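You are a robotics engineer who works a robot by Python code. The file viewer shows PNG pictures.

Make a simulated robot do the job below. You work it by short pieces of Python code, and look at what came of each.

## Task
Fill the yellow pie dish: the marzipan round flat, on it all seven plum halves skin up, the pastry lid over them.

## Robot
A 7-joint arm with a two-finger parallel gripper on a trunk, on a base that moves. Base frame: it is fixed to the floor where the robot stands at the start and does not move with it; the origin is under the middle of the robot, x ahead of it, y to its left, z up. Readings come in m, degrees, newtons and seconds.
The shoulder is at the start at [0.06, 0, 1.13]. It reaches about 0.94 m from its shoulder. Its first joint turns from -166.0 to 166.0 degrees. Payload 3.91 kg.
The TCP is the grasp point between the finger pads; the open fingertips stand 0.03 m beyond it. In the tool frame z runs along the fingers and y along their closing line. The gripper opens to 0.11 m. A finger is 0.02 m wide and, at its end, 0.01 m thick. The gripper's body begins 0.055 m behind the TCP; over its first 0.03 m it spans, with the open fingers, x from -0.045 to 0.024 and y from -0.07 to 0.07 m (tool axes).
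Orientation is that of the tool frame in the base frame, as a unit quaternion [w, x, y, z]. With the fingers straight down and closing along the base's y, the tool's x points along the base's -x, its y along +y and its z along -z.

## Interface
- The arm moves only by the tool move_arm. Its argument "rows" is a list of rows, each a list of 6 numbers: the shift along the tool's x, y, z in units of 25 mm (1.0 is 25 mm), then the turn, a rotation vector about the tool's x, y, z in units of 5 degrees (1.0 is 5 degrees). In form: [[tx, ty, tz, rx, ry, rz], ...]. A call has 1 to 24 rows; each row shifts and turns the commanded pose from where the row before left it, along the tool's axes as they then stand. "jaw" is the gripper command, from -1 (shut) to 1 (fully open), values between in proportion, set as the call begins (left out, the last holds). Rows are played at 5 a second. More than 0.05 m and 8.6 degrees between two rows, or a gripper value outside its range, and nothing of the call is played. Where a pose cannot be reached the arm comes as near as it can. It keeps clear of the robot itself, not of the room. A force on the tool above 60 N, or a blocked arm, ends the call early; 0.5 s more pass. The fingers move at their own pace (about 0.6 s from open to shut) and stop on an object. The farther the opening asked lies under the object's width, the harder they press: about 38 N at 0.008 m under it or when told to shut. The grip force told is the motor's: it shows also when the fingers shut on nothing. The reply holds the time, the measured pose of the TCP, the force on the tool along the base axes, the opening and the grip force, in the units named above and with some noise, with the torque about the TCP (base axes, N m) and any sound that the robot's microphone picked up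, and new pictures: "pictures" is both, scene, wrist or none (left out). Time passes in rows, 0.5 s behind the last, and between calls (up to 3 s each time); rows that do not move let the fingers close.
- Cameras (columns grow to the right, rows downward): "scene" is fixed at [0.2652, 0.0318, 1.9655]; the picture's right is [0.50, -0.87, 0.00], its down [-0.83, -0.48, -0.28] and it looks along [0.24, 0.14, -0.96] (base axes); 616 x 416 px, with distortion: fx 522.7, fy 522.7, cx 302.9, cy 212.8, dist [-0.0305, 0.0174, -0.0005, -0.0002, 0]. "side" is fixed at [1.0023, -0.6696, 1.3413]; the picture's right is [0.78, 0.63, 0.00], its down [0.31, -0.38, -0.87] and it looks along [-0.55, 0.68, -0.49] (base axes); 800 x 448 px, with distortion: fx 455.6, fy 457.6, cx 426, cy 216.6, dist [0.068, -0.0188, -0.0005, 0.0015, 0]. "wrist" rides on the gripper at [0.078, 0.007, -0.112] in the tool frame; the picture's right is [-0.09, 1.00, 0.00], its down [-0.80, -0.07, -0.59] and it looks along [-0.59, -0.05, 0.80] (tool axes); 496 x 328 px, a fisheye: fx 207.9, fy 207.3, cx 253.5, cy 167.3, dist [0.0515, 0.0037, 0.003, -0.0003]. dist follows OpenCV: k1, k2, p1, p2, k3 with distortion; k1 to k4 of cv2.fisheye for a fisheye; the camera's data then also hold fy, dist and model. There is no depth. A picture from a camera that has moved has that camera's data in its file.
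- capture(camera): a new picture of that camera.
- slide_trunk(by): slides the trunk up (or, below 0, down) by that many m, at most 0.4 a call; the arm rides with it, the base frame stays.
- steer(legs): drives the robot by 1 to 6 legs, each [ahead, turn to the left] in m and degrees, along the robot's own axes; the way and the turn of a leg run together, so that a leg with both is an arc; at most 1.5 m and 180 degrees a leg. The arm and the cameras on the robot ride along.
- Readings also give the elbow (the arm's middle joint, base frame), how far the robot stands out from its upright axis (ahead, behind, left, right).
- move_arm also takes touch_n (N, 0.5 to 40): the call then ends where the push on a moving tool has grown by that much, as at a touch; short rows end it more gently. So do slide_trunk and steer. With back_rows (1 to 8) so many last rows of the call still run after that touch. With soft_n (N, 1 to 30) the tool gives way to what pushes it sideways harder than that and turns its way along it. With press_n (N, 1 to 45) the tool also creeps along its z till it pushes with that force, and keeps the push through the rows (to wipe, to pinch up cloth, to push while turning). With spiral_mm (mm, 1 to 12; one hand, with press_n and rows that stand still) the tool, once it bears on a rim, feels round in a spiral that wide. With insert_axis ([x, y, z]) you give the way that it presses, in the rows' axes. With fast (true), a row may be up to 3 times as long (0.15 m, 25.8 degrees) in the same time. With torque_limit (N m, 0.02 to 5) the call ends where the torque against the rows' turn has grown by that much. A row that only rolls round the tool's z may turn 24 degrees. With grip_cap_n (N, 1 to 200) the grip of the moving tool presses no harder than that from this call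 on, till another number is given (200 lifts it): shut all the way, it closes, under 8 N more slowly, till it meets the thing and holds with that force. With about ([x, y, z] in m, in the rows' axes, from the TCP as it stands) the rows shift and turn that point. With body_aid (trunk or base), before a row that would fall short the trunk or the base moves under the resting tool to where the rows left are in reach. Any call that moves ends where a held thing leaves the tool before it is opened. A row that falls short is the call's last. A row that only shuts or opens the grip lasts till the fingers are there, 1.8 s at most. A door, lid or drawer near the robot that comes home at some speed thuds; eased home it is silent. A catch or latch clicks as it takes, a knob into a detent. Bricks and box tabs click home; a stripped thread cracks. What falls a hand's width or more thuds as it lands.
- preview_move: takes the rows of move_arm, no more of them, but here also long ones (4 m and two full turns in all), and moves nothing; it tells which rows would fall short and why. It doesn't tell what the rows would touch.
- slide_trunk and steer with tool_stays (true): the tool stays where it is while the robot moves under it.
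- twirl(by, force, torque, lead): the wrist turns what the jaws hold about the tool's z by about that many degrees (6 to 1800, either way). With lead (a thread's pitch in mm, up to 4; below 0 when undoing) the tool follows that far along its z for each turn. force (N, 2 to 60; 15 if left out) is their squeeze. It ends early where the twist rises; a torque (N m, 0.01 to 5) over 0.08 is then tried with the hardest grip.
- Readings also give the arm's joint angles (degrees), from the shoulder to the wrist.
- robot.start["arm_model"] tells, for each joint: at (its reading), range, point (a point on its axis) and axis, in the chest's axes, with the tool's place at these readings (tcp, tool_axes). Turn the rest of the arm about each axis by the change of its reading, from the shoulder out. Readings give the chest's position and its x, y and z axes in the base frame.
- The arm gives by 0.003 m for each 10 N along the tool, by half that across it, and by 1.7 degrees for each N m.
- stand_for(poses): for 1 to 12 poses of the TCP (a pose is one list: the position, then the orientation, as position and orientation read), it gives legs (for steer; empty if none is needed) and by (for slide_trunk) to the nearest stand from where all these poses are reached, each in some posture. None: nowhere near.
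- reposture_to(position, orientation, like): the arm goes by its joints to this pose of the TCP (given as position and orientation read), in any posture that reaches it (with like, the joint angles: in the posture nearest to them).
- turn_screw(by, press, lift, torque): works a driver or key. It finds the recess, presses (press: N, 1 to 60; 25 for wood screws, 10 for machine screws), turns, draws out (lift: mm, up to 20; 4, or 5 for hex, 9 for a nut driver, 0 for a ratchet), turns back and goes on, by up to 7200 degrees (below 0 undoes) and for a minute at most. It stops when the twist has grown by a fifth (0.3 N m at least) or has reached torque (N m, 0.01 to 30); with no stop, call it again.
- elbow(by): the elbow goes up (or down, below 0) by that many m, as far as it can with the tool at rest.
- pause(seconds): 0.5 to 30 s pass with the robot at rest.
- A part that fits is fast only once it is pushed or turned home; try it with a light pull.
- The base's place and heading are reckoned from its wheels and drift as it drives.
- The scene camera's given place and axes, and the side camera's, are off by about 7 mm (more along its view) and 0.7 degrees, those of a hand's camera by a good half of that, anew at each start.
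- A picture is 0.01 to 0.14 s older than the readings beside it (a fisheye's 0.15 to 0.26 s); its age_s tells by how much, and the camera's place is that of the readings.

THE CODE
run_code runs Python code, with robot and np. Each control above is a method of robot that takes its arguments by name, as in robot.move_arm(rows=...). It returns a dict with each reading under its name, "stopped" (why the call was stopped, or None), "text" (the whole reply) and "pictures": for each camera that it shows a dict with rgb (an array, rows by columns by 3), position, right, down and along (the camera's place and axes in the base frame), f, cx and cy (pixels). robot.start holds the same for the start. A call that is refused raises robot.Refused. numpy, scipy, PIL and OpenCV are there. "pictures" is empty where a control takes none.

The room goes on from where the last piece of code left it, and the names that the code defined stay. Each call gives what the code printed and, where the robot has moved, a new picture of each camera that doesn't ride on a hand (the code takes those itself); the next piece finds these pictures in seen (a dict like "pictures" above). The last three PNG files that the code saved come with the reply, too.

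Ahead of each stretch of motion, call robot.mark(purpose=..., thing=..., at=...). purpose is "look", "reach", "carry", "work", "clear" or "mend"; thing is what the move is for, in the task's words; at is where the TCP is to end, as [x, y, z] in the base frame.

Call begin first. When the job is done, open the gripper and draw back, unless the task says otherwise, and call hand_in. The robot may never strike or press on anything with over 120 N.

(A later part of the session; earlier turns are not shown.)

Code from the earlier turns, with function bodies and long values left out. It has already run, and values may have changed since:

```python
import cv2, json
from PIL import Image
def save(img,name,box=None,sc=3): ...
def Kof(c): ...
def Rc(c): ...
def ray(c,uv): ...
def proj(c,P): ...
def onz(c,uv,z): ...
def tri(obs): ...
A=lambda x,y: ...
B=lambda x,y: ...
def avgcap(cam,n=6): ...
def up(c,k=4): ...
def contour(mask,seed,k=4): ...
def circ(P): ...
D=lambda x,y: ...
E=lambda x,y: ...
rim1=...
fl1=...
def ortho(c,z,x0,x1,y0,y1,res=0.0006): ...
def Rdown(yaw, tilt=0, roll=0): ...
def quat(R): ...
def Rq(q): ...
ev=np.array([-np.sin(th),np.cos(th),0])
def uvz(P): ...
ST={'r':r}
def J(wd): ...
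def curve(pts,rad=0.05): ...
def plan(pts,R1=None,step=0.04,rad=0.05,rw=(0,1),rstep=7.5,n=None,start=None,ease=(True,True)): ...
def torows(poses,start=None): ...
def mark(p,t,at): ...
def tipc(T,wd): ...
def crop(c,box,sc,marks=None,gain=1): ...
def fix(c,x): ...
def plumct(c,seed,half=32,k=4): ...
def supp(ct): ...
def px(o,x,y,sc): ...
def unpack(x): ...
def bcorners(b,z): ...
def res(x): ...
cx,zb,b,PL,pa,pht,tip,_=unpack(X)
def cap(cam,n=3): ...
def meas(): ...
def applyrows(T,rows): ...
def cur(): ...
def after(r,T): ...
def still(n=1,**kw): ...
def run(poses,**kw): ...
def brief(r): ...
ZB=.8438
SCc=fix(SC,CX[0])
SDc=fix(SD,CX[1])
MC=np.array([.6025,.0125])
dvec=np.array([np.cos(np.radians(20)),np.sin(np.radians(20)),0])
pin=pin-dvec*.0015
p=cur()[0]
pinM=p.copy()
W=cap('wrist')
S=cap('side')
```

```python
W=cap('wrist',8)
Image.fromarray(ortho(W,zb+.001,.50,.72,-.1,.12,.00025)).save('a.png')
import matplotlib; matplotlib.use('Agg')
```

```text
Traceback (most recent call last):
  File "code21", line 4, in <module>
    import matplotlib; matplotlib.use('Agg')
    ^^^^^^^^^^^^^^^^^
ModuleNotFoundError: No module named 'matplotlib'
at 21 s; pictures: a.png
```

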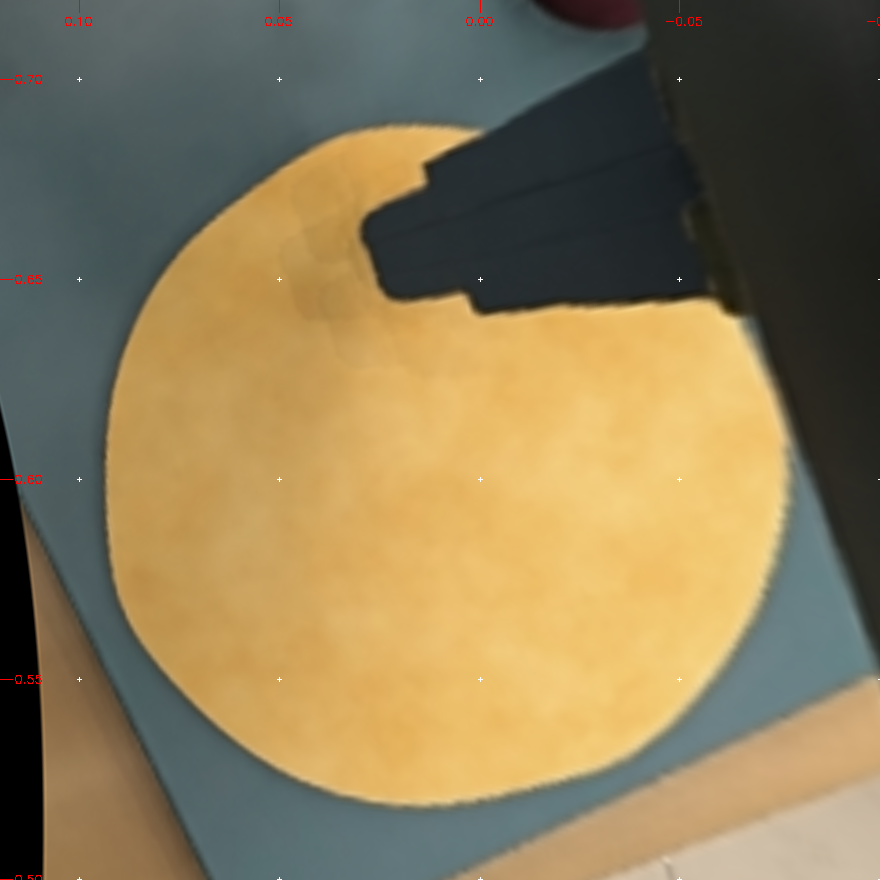

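```python
img=np.full((600,1440,3),255,np.uint8)
for k,(c,sd,c0) in enumerate([(SDc,(480,245),MC),(SCc,(390,235),MC),(SDc,(480,350),np.array([.73,-.182])),(SCc,(505,245),np.array([.73,-.182]))]):
    U=up(c,8);m=(U[...,1]>140)&(U[...,0]>U[...,2]+30);ct=contour(m,sd,8);P=onz(c,ct,zb+.001)[:,:2]-c0
    a=np.degrees(np.arctan2(P[:,1],P[:,0]))%360;rr=np.linalg.norm(P,axis=1);r0=np.median(rr)
    for aa_,r_ in zip(a,rr):
        y=int(75+150*k-(r_-r0)*15000)
        if 0<=y<600: cv2.circle(img,(int(aa_*4),y),1,(0,0,0),-1)
for a in range(0,360,30): cv2.line(img,(a*4,0),(a*4,600),(200,200,255));cv2.putText(img,str(a),(a*4,12),0,.4,(255,0,0))
Image.fromarray(img).save('b.png')
```

```text
at 21 s; pictures: b.png
```

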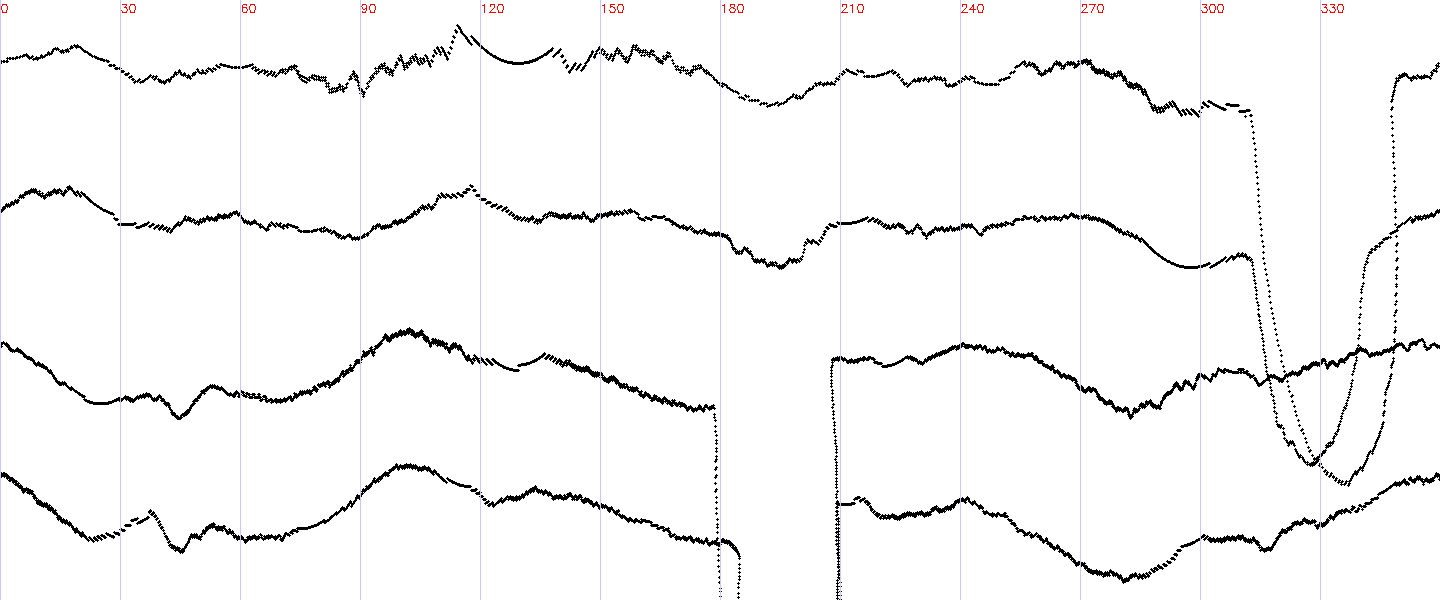

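```python
Rp=Rdown(-70,0,1.7)
q=pinM-dvec*.0025;q[2]=ZB+.001
mark('mend','marzipan round',q)
r=run(plan([q+[0,0,.006]],Rp,n=3),jaw=J(.064),grip_cap_n=200)
r=still(6,press_n=10)
print(r['wrist_torque'],Rq(r['orientation']).T@np.array(r['wrist_torque']))
W=cap('wrist');S=cap('side')
Image.fromarray(np.hstack([crop(W,(140,40,360,215),4),crop(S,(440,195,540,295),7)])).save('a.png')
```

```text
t 22.0 p [0.6541, 0.0308, 0.8494] yaw -69.9 z [-0.022 -0.014 -1.   ] F [-0.1, -0.5, 0.6] w 0.0641 gf 0.1 stop None
t 23.5 p [0.6531, 0.0303, 0.845] yaw -69.8 z [-0.023 -0.008 -1.   ] F [-0.1, 1.7, 12.5] w 0.0641 gf 0.0 stop None
    ['mean force: [-0.13, 0.5, 7.2]']
[0.05, 0.02, 0.04] [ 0.0015  0.0528 -0.0413]
at 24 s; pictures: scene, side, a.png
```

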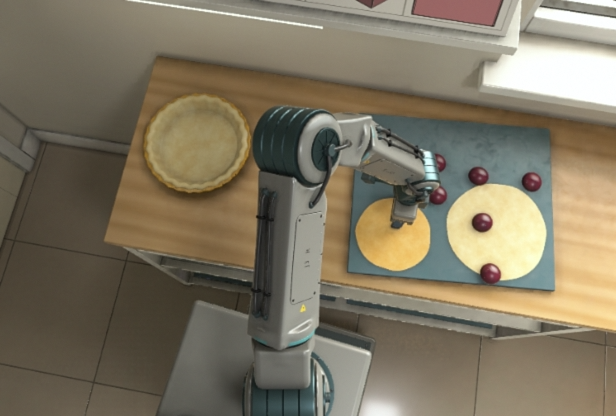

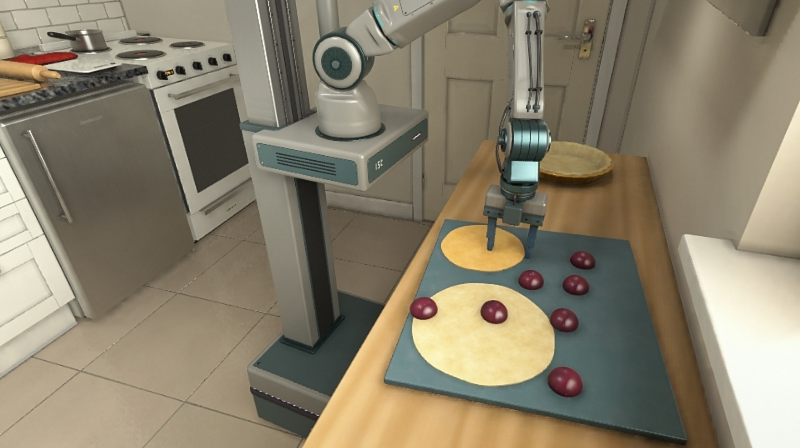

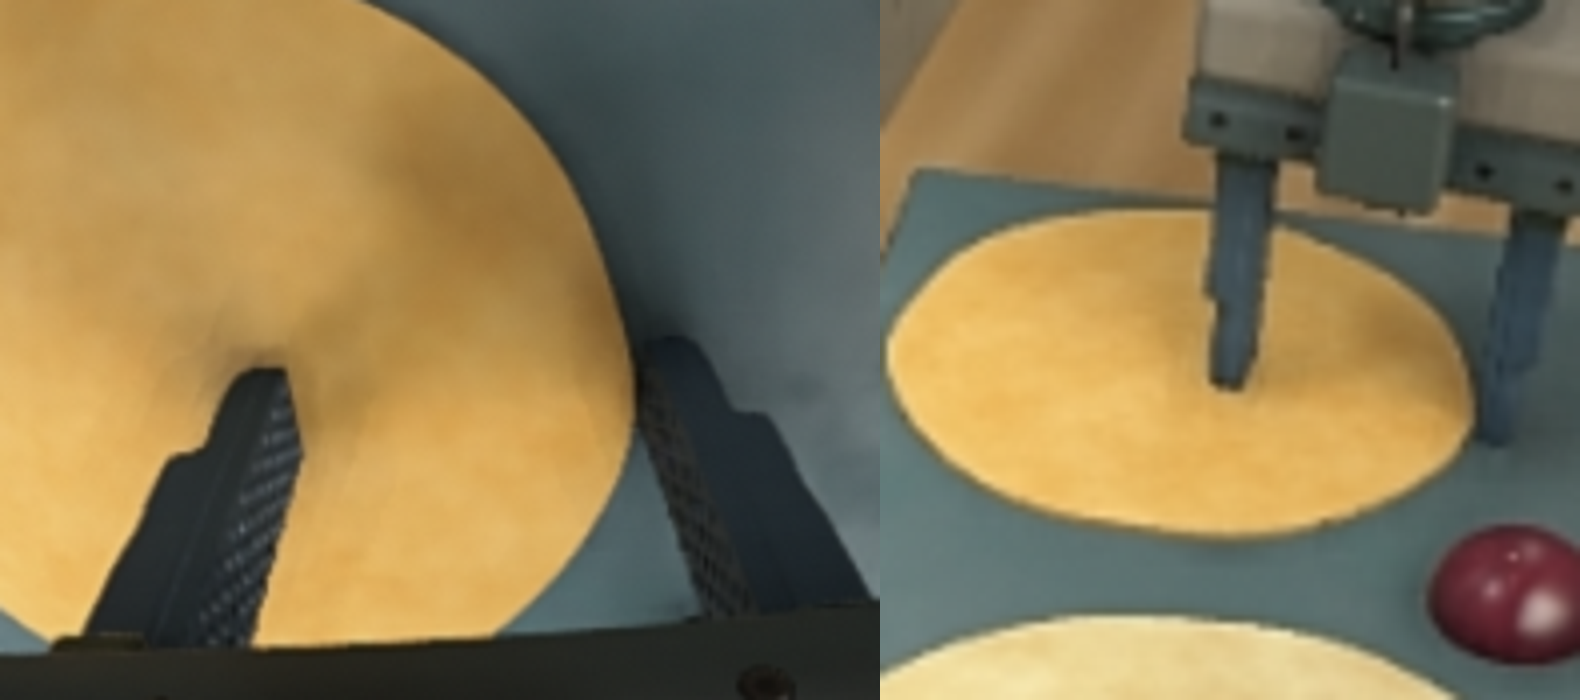

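```python
def look2(box=(440,195,540,295),wb=(140,40,360,215),name='a.png'):
    global W,S
    W=cap('wrist');S=cap('side')
    a=crop(W,wb,4);b=crop(S,box,int(700/(box[3]-box[1])))
    h=max(a.shape[0],b.shape[0]);pad=lambda i:np.pad(i,((0,h-i.shape[0]),(0,0),(0,0)))
    Image.fromarray(np.hstack([pad(a),pad(b)])).save(name)
r=still(1,press_n=10,jaw=J(.036))
print(Rq(r['orientation']).T@np.array(r['wrist_torque']))
look2()
```

```text
t 24.5 p [0.6518, 0.0289, 0.8445] yaw -70.2 z [-0.037 -0.011 -0.999] F [-4.6, -1.5, 9.0] w 0.035 gf 2.5 stop None
[0.2939 0.0113 0.0303]
at 25 s; pictures: scene, side, a.png
```

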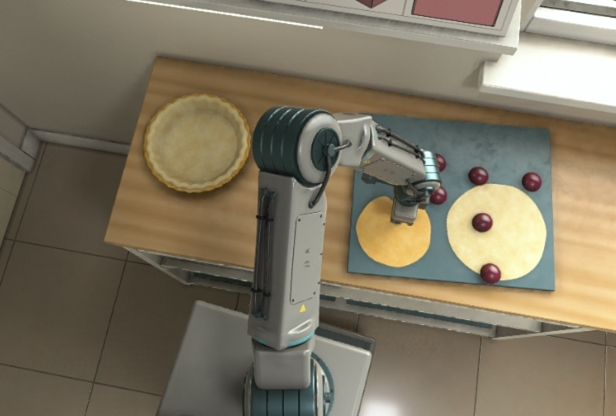

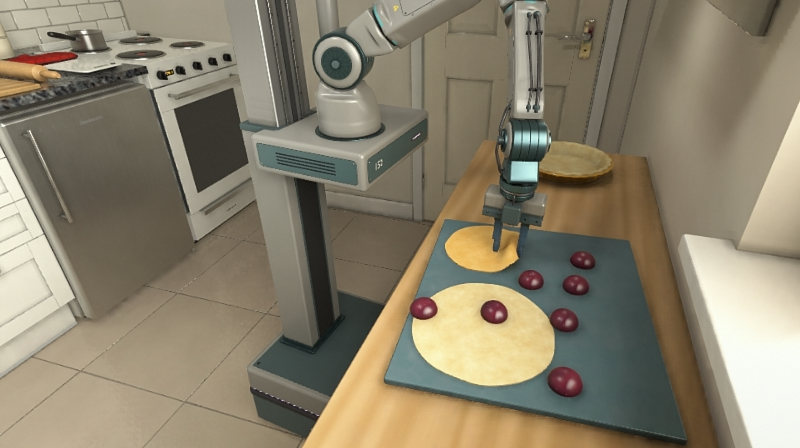

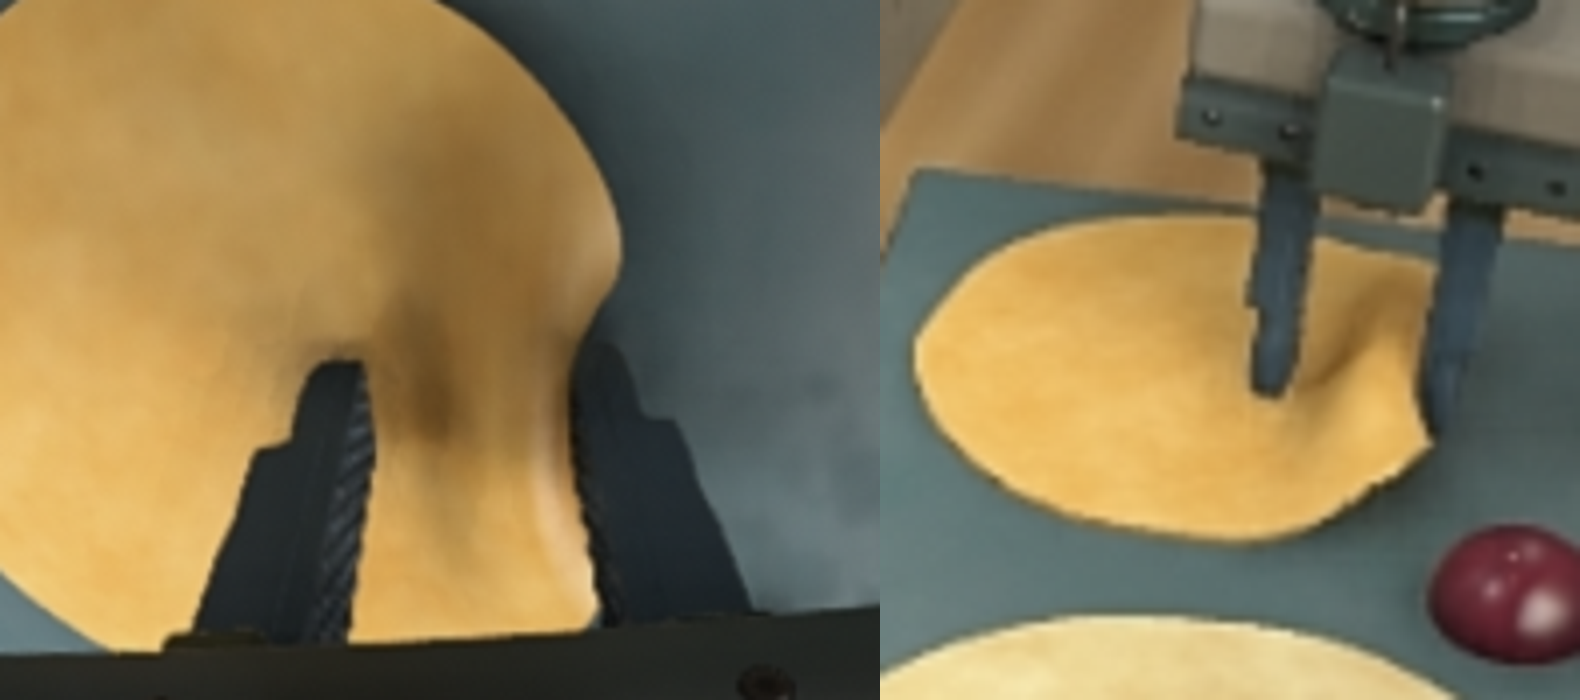

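```python
r=still(1,press_n=6,jaw=-1)
print(Rq(r['orientation']).T@np.array(r['wrist_torque']))
look2()
```

```text
t 29.9 p [0.6528, 0.0292, 0.846] yaw -70.0 z [-0.031 -0.013 -0.999] F [-3.7, -1.0, 5.9] w 0.0069 gf 5.1 stop None
[ 0.1409  0.051  -0.0119]
at 30 s; pictures: scene, side, a.png
```

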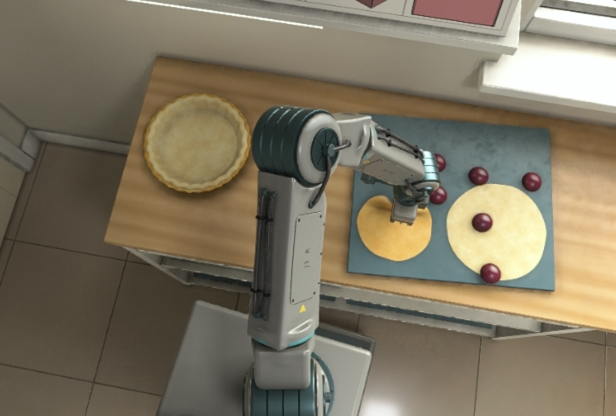

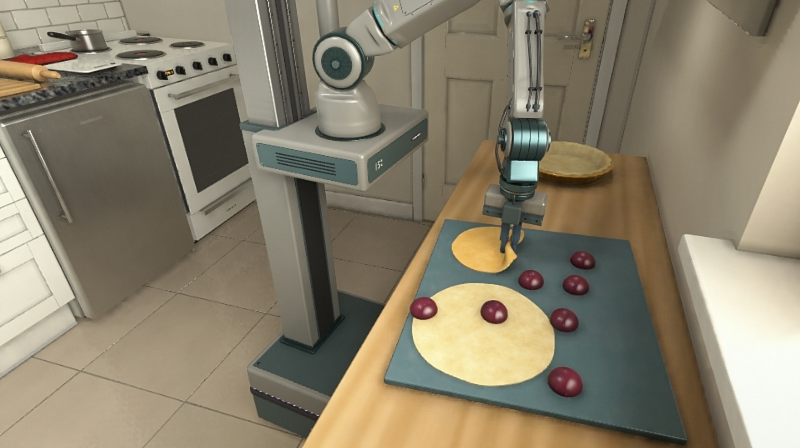

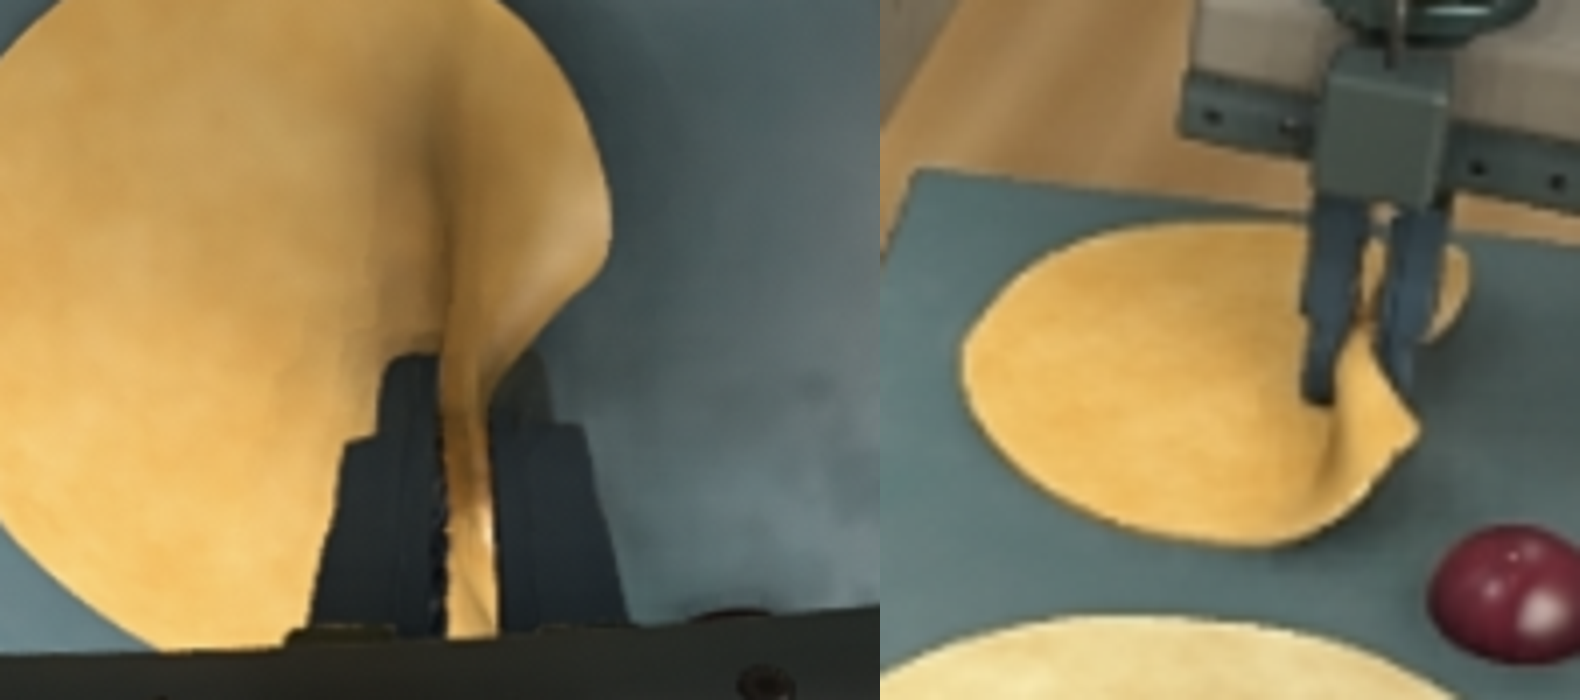

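```python
ST['cmd']=(meas()[0]+dvec*.0005-[0,0,.0015],Rp)
p=cur()[0]
mark('carry','marzipan round',[.552+.058*.94,.509+.058*.342,.845])
r=run([(p,Rp),(p+[0,0,.001],Rp)]+plan([p+[0,0,.04]-dvec*.008],Rdown(-70),step=.012,start=(p+[0,0,.001],Rp)),jaw=-1)
look2((440,180,560,300))
```

```text
t 31.7 p [0.646, 0.0273, 0.8837] yaw -69.9 z [-0.006  0.002 -1.   ] F [-0.5, -0.3, -0.4] w 0.0039 gf 38.4 stop None
at 32 s; pictures: scene, side, a.png
```

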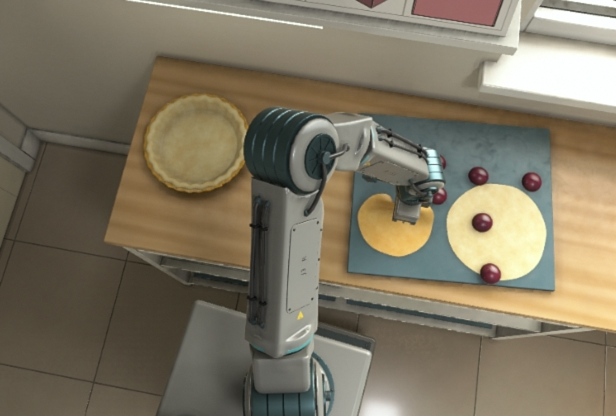

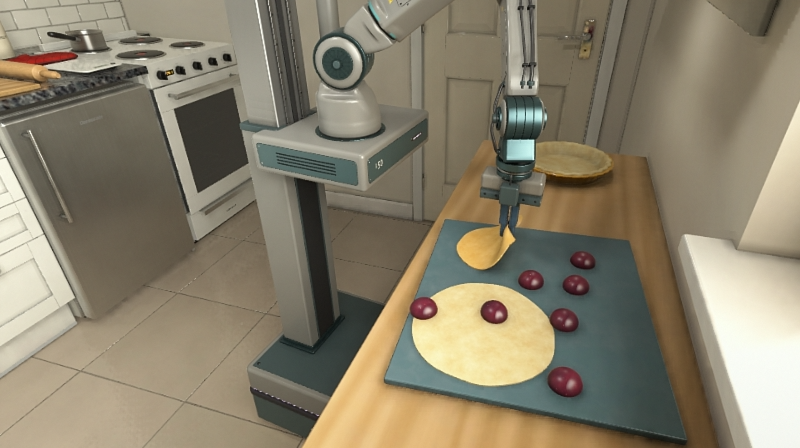

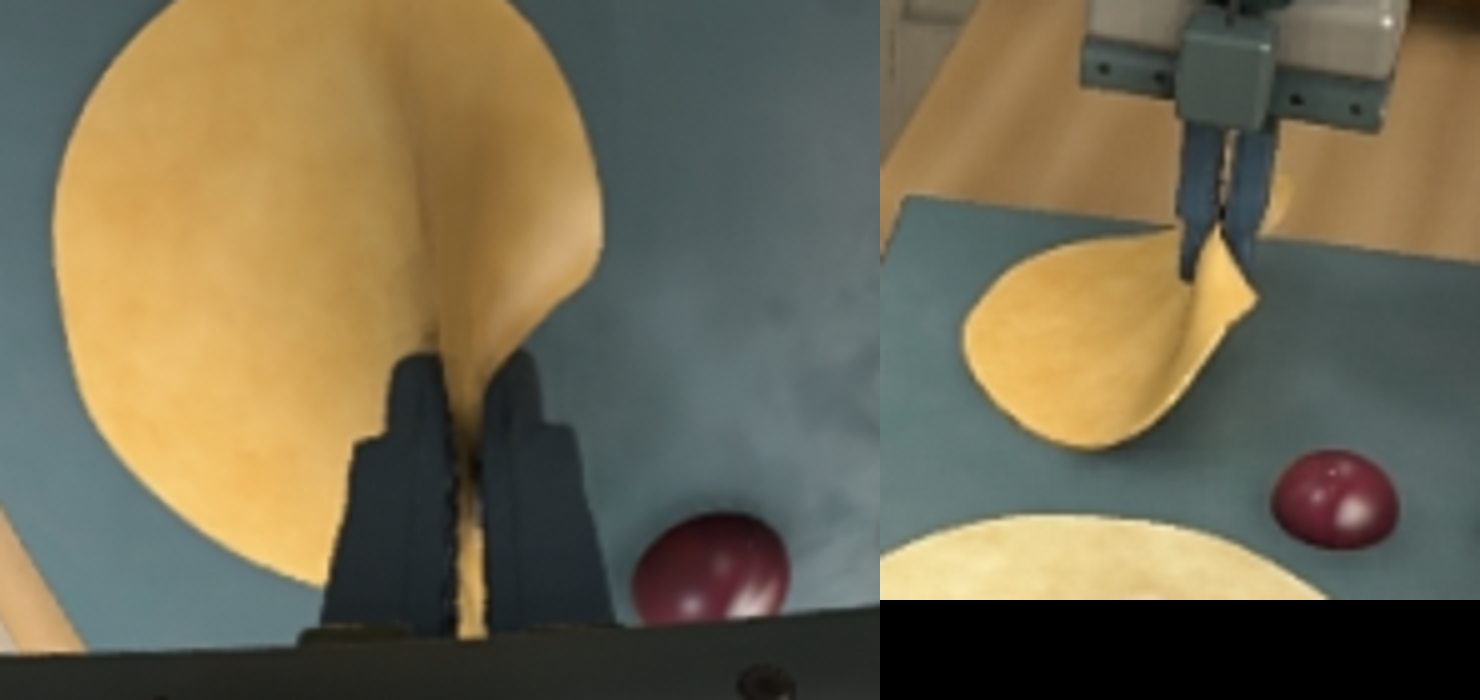

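```python
DC=np.array([.552,.509,0.])
p=cur()[0]
h=DC-dvec*.04+[0,0,1.0]
ps=plan([p-dvec*.03+[0,.01,.115],h],Rdown(-70),step=.036,rad=.06);print(len(ps),robot.preview_move(rows=torows(ps))['text'])
r=run(ps)
print(r['joint angles'],r['elbow'])
look2((480,40,640,200),(100,0,400,215))
```

```text
18 every row is in reach
t 35.8 p [0.5127, 0.4963, 0.9993] yaw -69.9 z [-0.002  0.001 -1.   ] F [0.7, 0.6, -0.2] w 0.0039 gf 37.8 stop None
[-75.7, 52.3, -55.6, 91.9, 47.6, 62.3, 92.2] [0.2243, 0.3472, 1.3495]
at 38 s; pictures: scene, side, a.png
```

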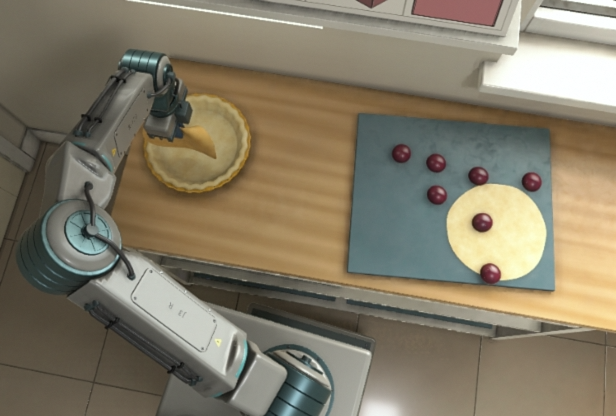

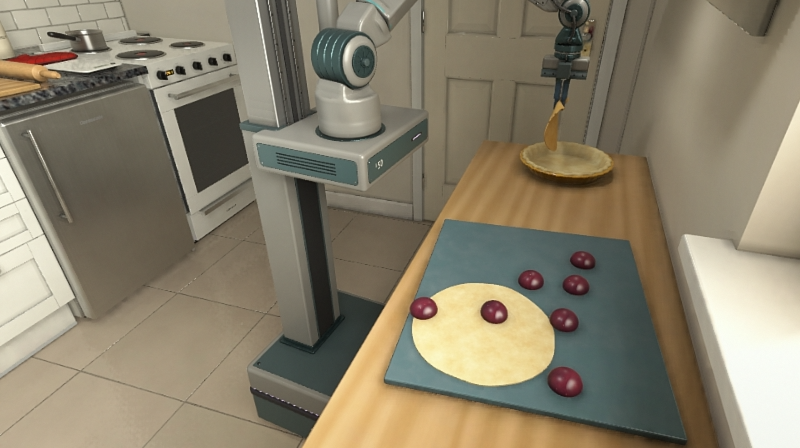

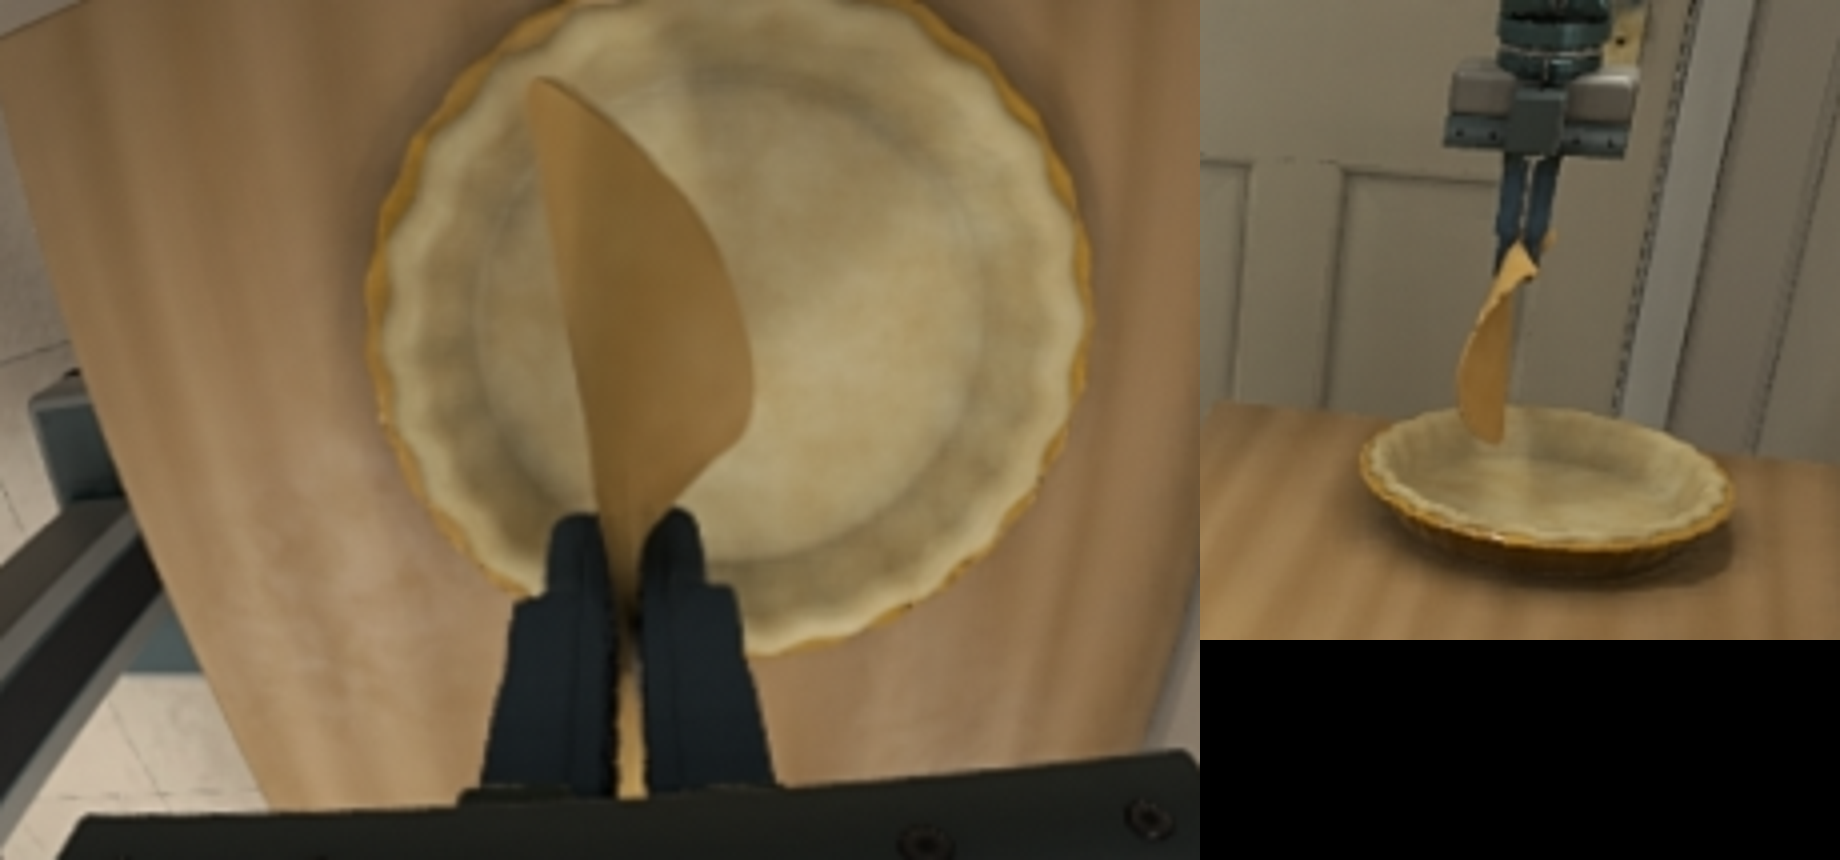

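```python
W4=cap('wrist',6);S4=cap('side',6);C4=cap('scene',6);T4=cur()
F=lambda x,y:px((100,0),x,y,4)
rimw=np.array([F(*p) for p in [(560,2),(480,68),(415,140),(380,215),(366,300),(372,380),(395,470),(440,530),(500,583),(770,657),(850,640),(920,603),(985,555),(1045,475),(1083,385),(1092,300),(1075,215),(1035,130),(975,55),(920,3)]])
flw=np.array([F(*p) for p in [(478,310),(490,220),(495,410),(545,495),(740,560),(820,545),(900,500),(960,420),(982,320),(965,220),(900,135),(830,95),(740,75)]])
for z in (.83,.835,.84,.845):
    P=onz(W4,rimw,z);cc,rr=circ(P);print(z,cc,rr,np.std(np.linalg.norm(P[:,:2]-cc,axis=1)),circ(onz(SCc,np.array(rim1),z)))
for z in (.805,.81,.815,.82):
    print(z,circ(onz(W4,flw,z)),circ(onz(SCc,np.array(fl1),z)))
G=lambda x,y:px((480,40),x-1200,y,4)
Image.fromarray(np.hstack([crop(C4,(130,85,270,205),7,proj(C4,tipc(T4,.004)),1.2),crop(S4,(515,70,615,190),7,proj(S4,tipc(T4,.004)),1.2)])).save('a.png')
for v in (-.0,):
    d_=ray(S4,G(1493,443));t=((T4[0]-S4['position'])@ev)/(d_@ev);print('bottom',uvz(S4['position']+t*d_),uvz(T4[0]))
```

```text
0.83 [0.5533 0.5061] 0.12703356850509714 0.0011391382328840936 (array([0.5528, 0.5116]), np.float64(0.12580835764062773))
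0.835 [0.5522 0.5072] 0.12473544924874141 0.0011185304869201697 (array([0.5516, 0.5095]), np.float64(0.12525067128611048))
0.84 [0.5512 0.5083] 0.12243732999238735 0.0010979227409562602 (array([0.5503, 0.5074]), np.float64(0.12469298493159421))
0.845 [0.5501 0.5095] 0.12013921073602651 0.0010773149949923676 (array([0.549 , 0.5053]), np.float64(0.12413529857707646))
0.805 (array([0.5544, 0.5059]), np.float64(0.09441442740599387)) (array([0.5541, 0.5116]), np.float64(0.09293226529242782))
0.81 (array([0.5534, 0.5069]), np.float64(0.09284808976350424)) (array([0.5529, 0.5096]), np.float64(0.09252924546211322))
0.815 (array([0.5524, 0.508 ]), np.float64(0.09128175212101998)) (array([0.5516, 0.5075]), np.float64(0.09212622563180047))
0.82 (array([0.5514, 0.509 ]), np.float64(0.08971541447853394)) (array([0.5504, 0.5054]), np.float64(0.09172320580149108))
bottom [0.6594 0.2861 0.8533] [0.6543 0.2861 1.    ]
at 39 s; pictures: a.png
```

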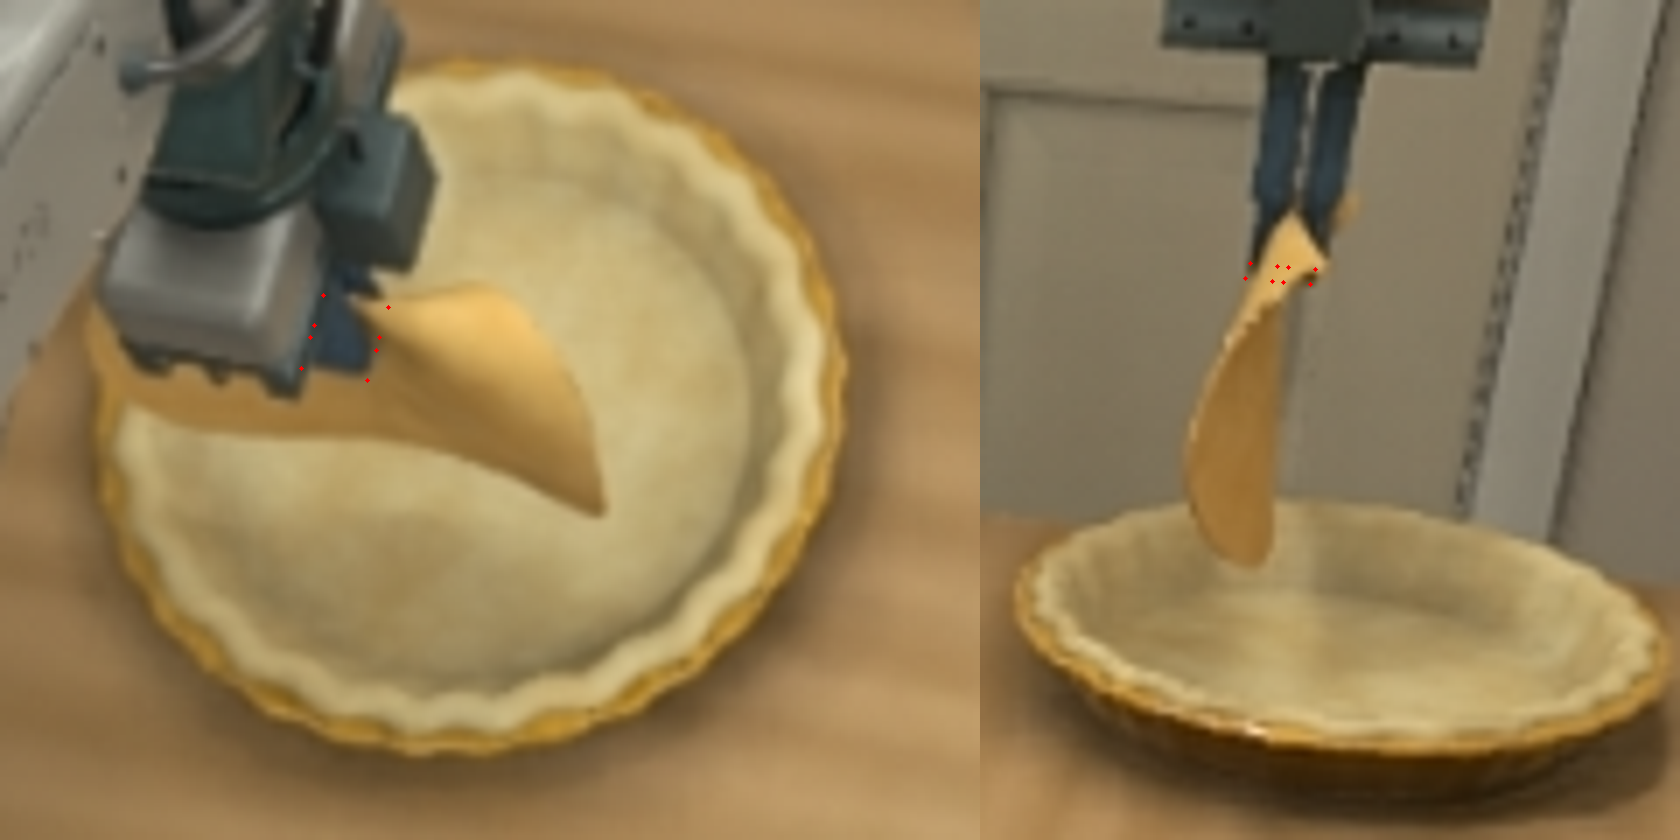

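```python
DC=np.array([.5525,.5075,0.]);lat=np.array([-dvec[1],dvec[0],0])
# pinch sat about 2 mm to the right of the sheet's middle line
sp=lambda s_,z,l=-.002:DC+dvec*s_+lat*l+[0,0,z]
ps=plan([sp(-.088,.972),sp(-.080,.957),sp(-.046,.939),sp(-.017,.909),sp(.008,.881)],Rdown(-70),step=.013,rad=.015);print(len(ps))
r=run(ps)
look2((500,80,640,200),(100,0,400,215))
```

```text
17
t 42.8 p [0.5611, 0.5089, 0.8801] yaw -69.9 z [-0.004 -0.002 -1.   ] F [0.5, -1.0, 0.9] w 0.0039 gf 38.3 stop None
at 43 s; pictures: scene, side, a.png
```

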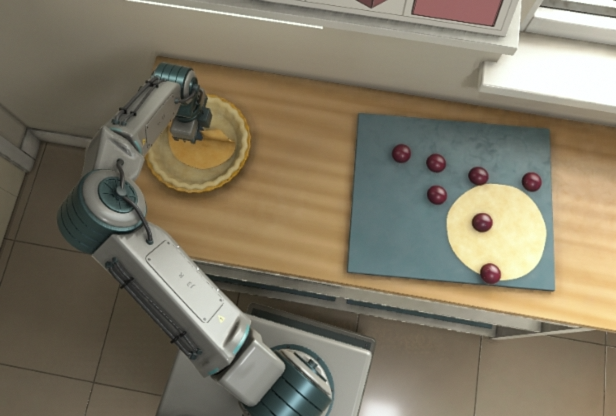

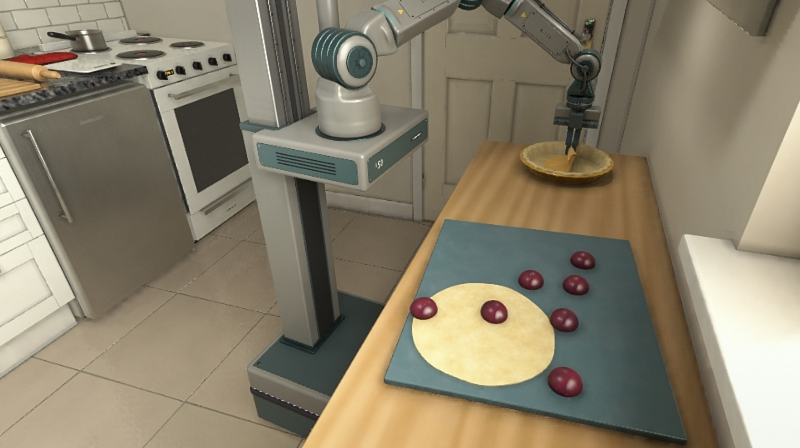

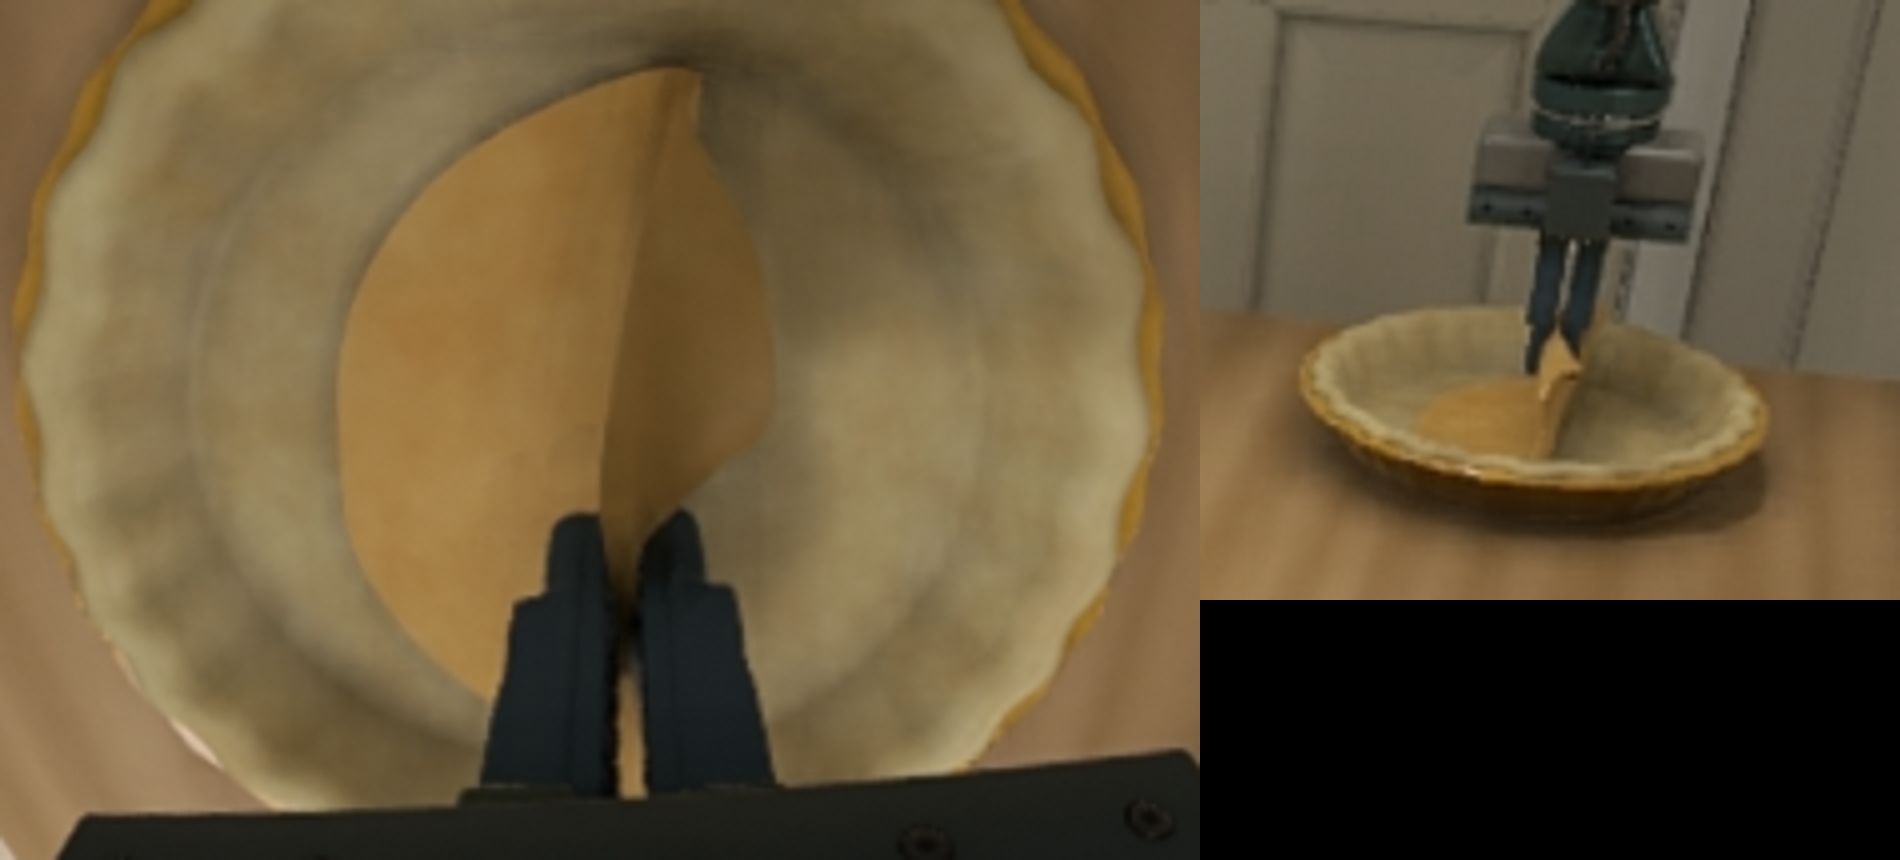

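```python
def sl(P): 
    P=np.atleast_2d(P);return np.c_[(P-DC)@dvec,(P-DC)@lat,P[:,2]]
e=np.array([F(*p) for p in [(500,127),(420,195),(355,290),(338,400),(345,520),(385,620),(480,700)]])
P=onz(W,e,.812);print(sl(P));cc,rr=circ(P);print(sl(np.r_[cc,0]),rr)
f=np.array([F(*p) for p in [(195,400),(230,230),(220,560),(985,400),(950,250),(940,560)]]);P=onz(W,f,.811);print(sl(P),np.linalg.norm(sl(P)[:,:2],axis=1))
C=cap('scene',6)
Image.fromarray(np.hstack([crop(C,(135,85,265,205),7,None,1.3),crop(S,(520,115,620,190),10,None,1.4)[:750].repeat(1,0).copy() if False else np.pad(crop(S,(520,115,620,185),10,None,1.4),((0,140),(0,0),(0,0)))])).save('a.png')
```

```text
[[-0.0085  0.0742  0.812 ]
 [-0.0261  0.0629  0.812 ]
 [-0.0433  0.0455  0.812 ]
 [-0.0524  0.0218  0.812 ]
 [-0.0581 -0.0079  0.812 ]
 [-0.055  -0.0371  0.812 ]
 [-0.0349 -0.0651  0.812 ]]
[[ 0.03   -0.0058  0.    ]] 0.08867826725460468
[[-0.0879  0.0271  0.811 ]
 [-0.0685  0.0633  0.811 ]
 [-0.0956 -0.0153  0.811 ]
 [ 0.0925  0.0112  0.811 ]
 [ 0.0812  0.0451  0.811 ]
 [ 0.0862 -0.0307  0.811 ]] [0.092  0.0932 0.0968 0.0931 0.0929 0.0915]
at 43 s; pictures: a.png
```

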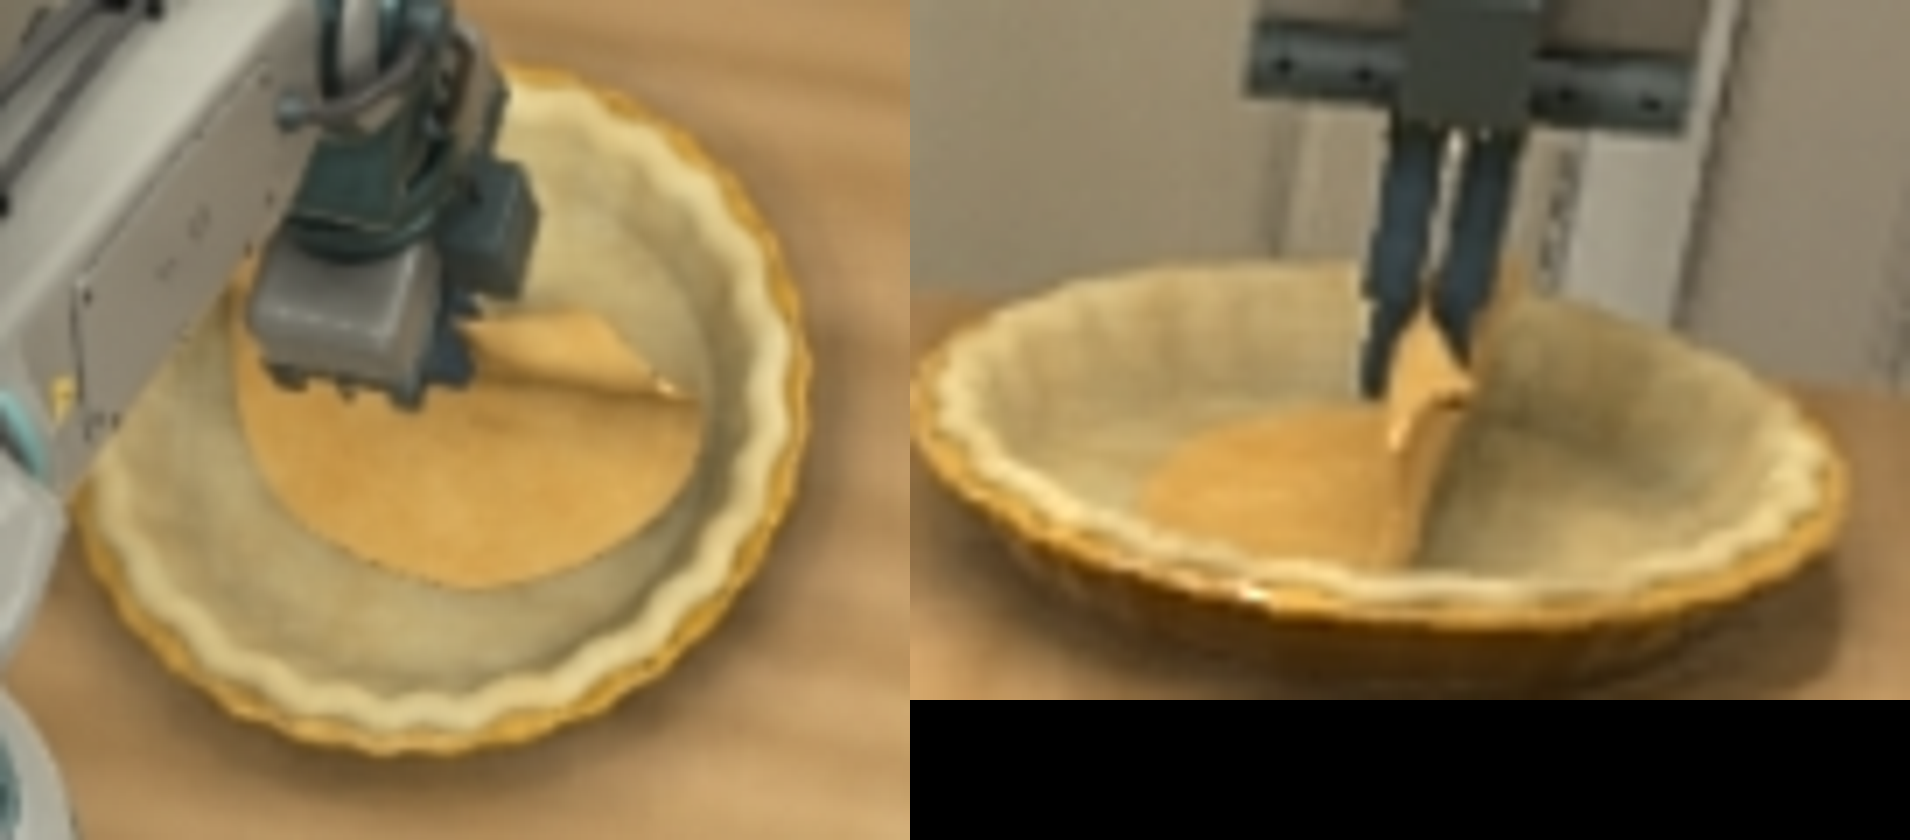

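```python
ps=plan([sp(.040,.858,0),sp(.047,.847,.001),sp(.029,.8455,.003)],Rdown(-70),step=.009,rad=.008);print(len(ps))
r=run(ps,touch_n=5)
look2((500,80,640,200),(100,0,400,215))
```

```text
10
t 46.5 p [0.5792, 0.5207, 0.8435] yaw -69.9 z [-0.     0.003 -1.   ] F [0.9, 0.1, 0.0] w 0.0039 gf 38.1 stop None
at 46 s; pictures: scene, side, a.png
```

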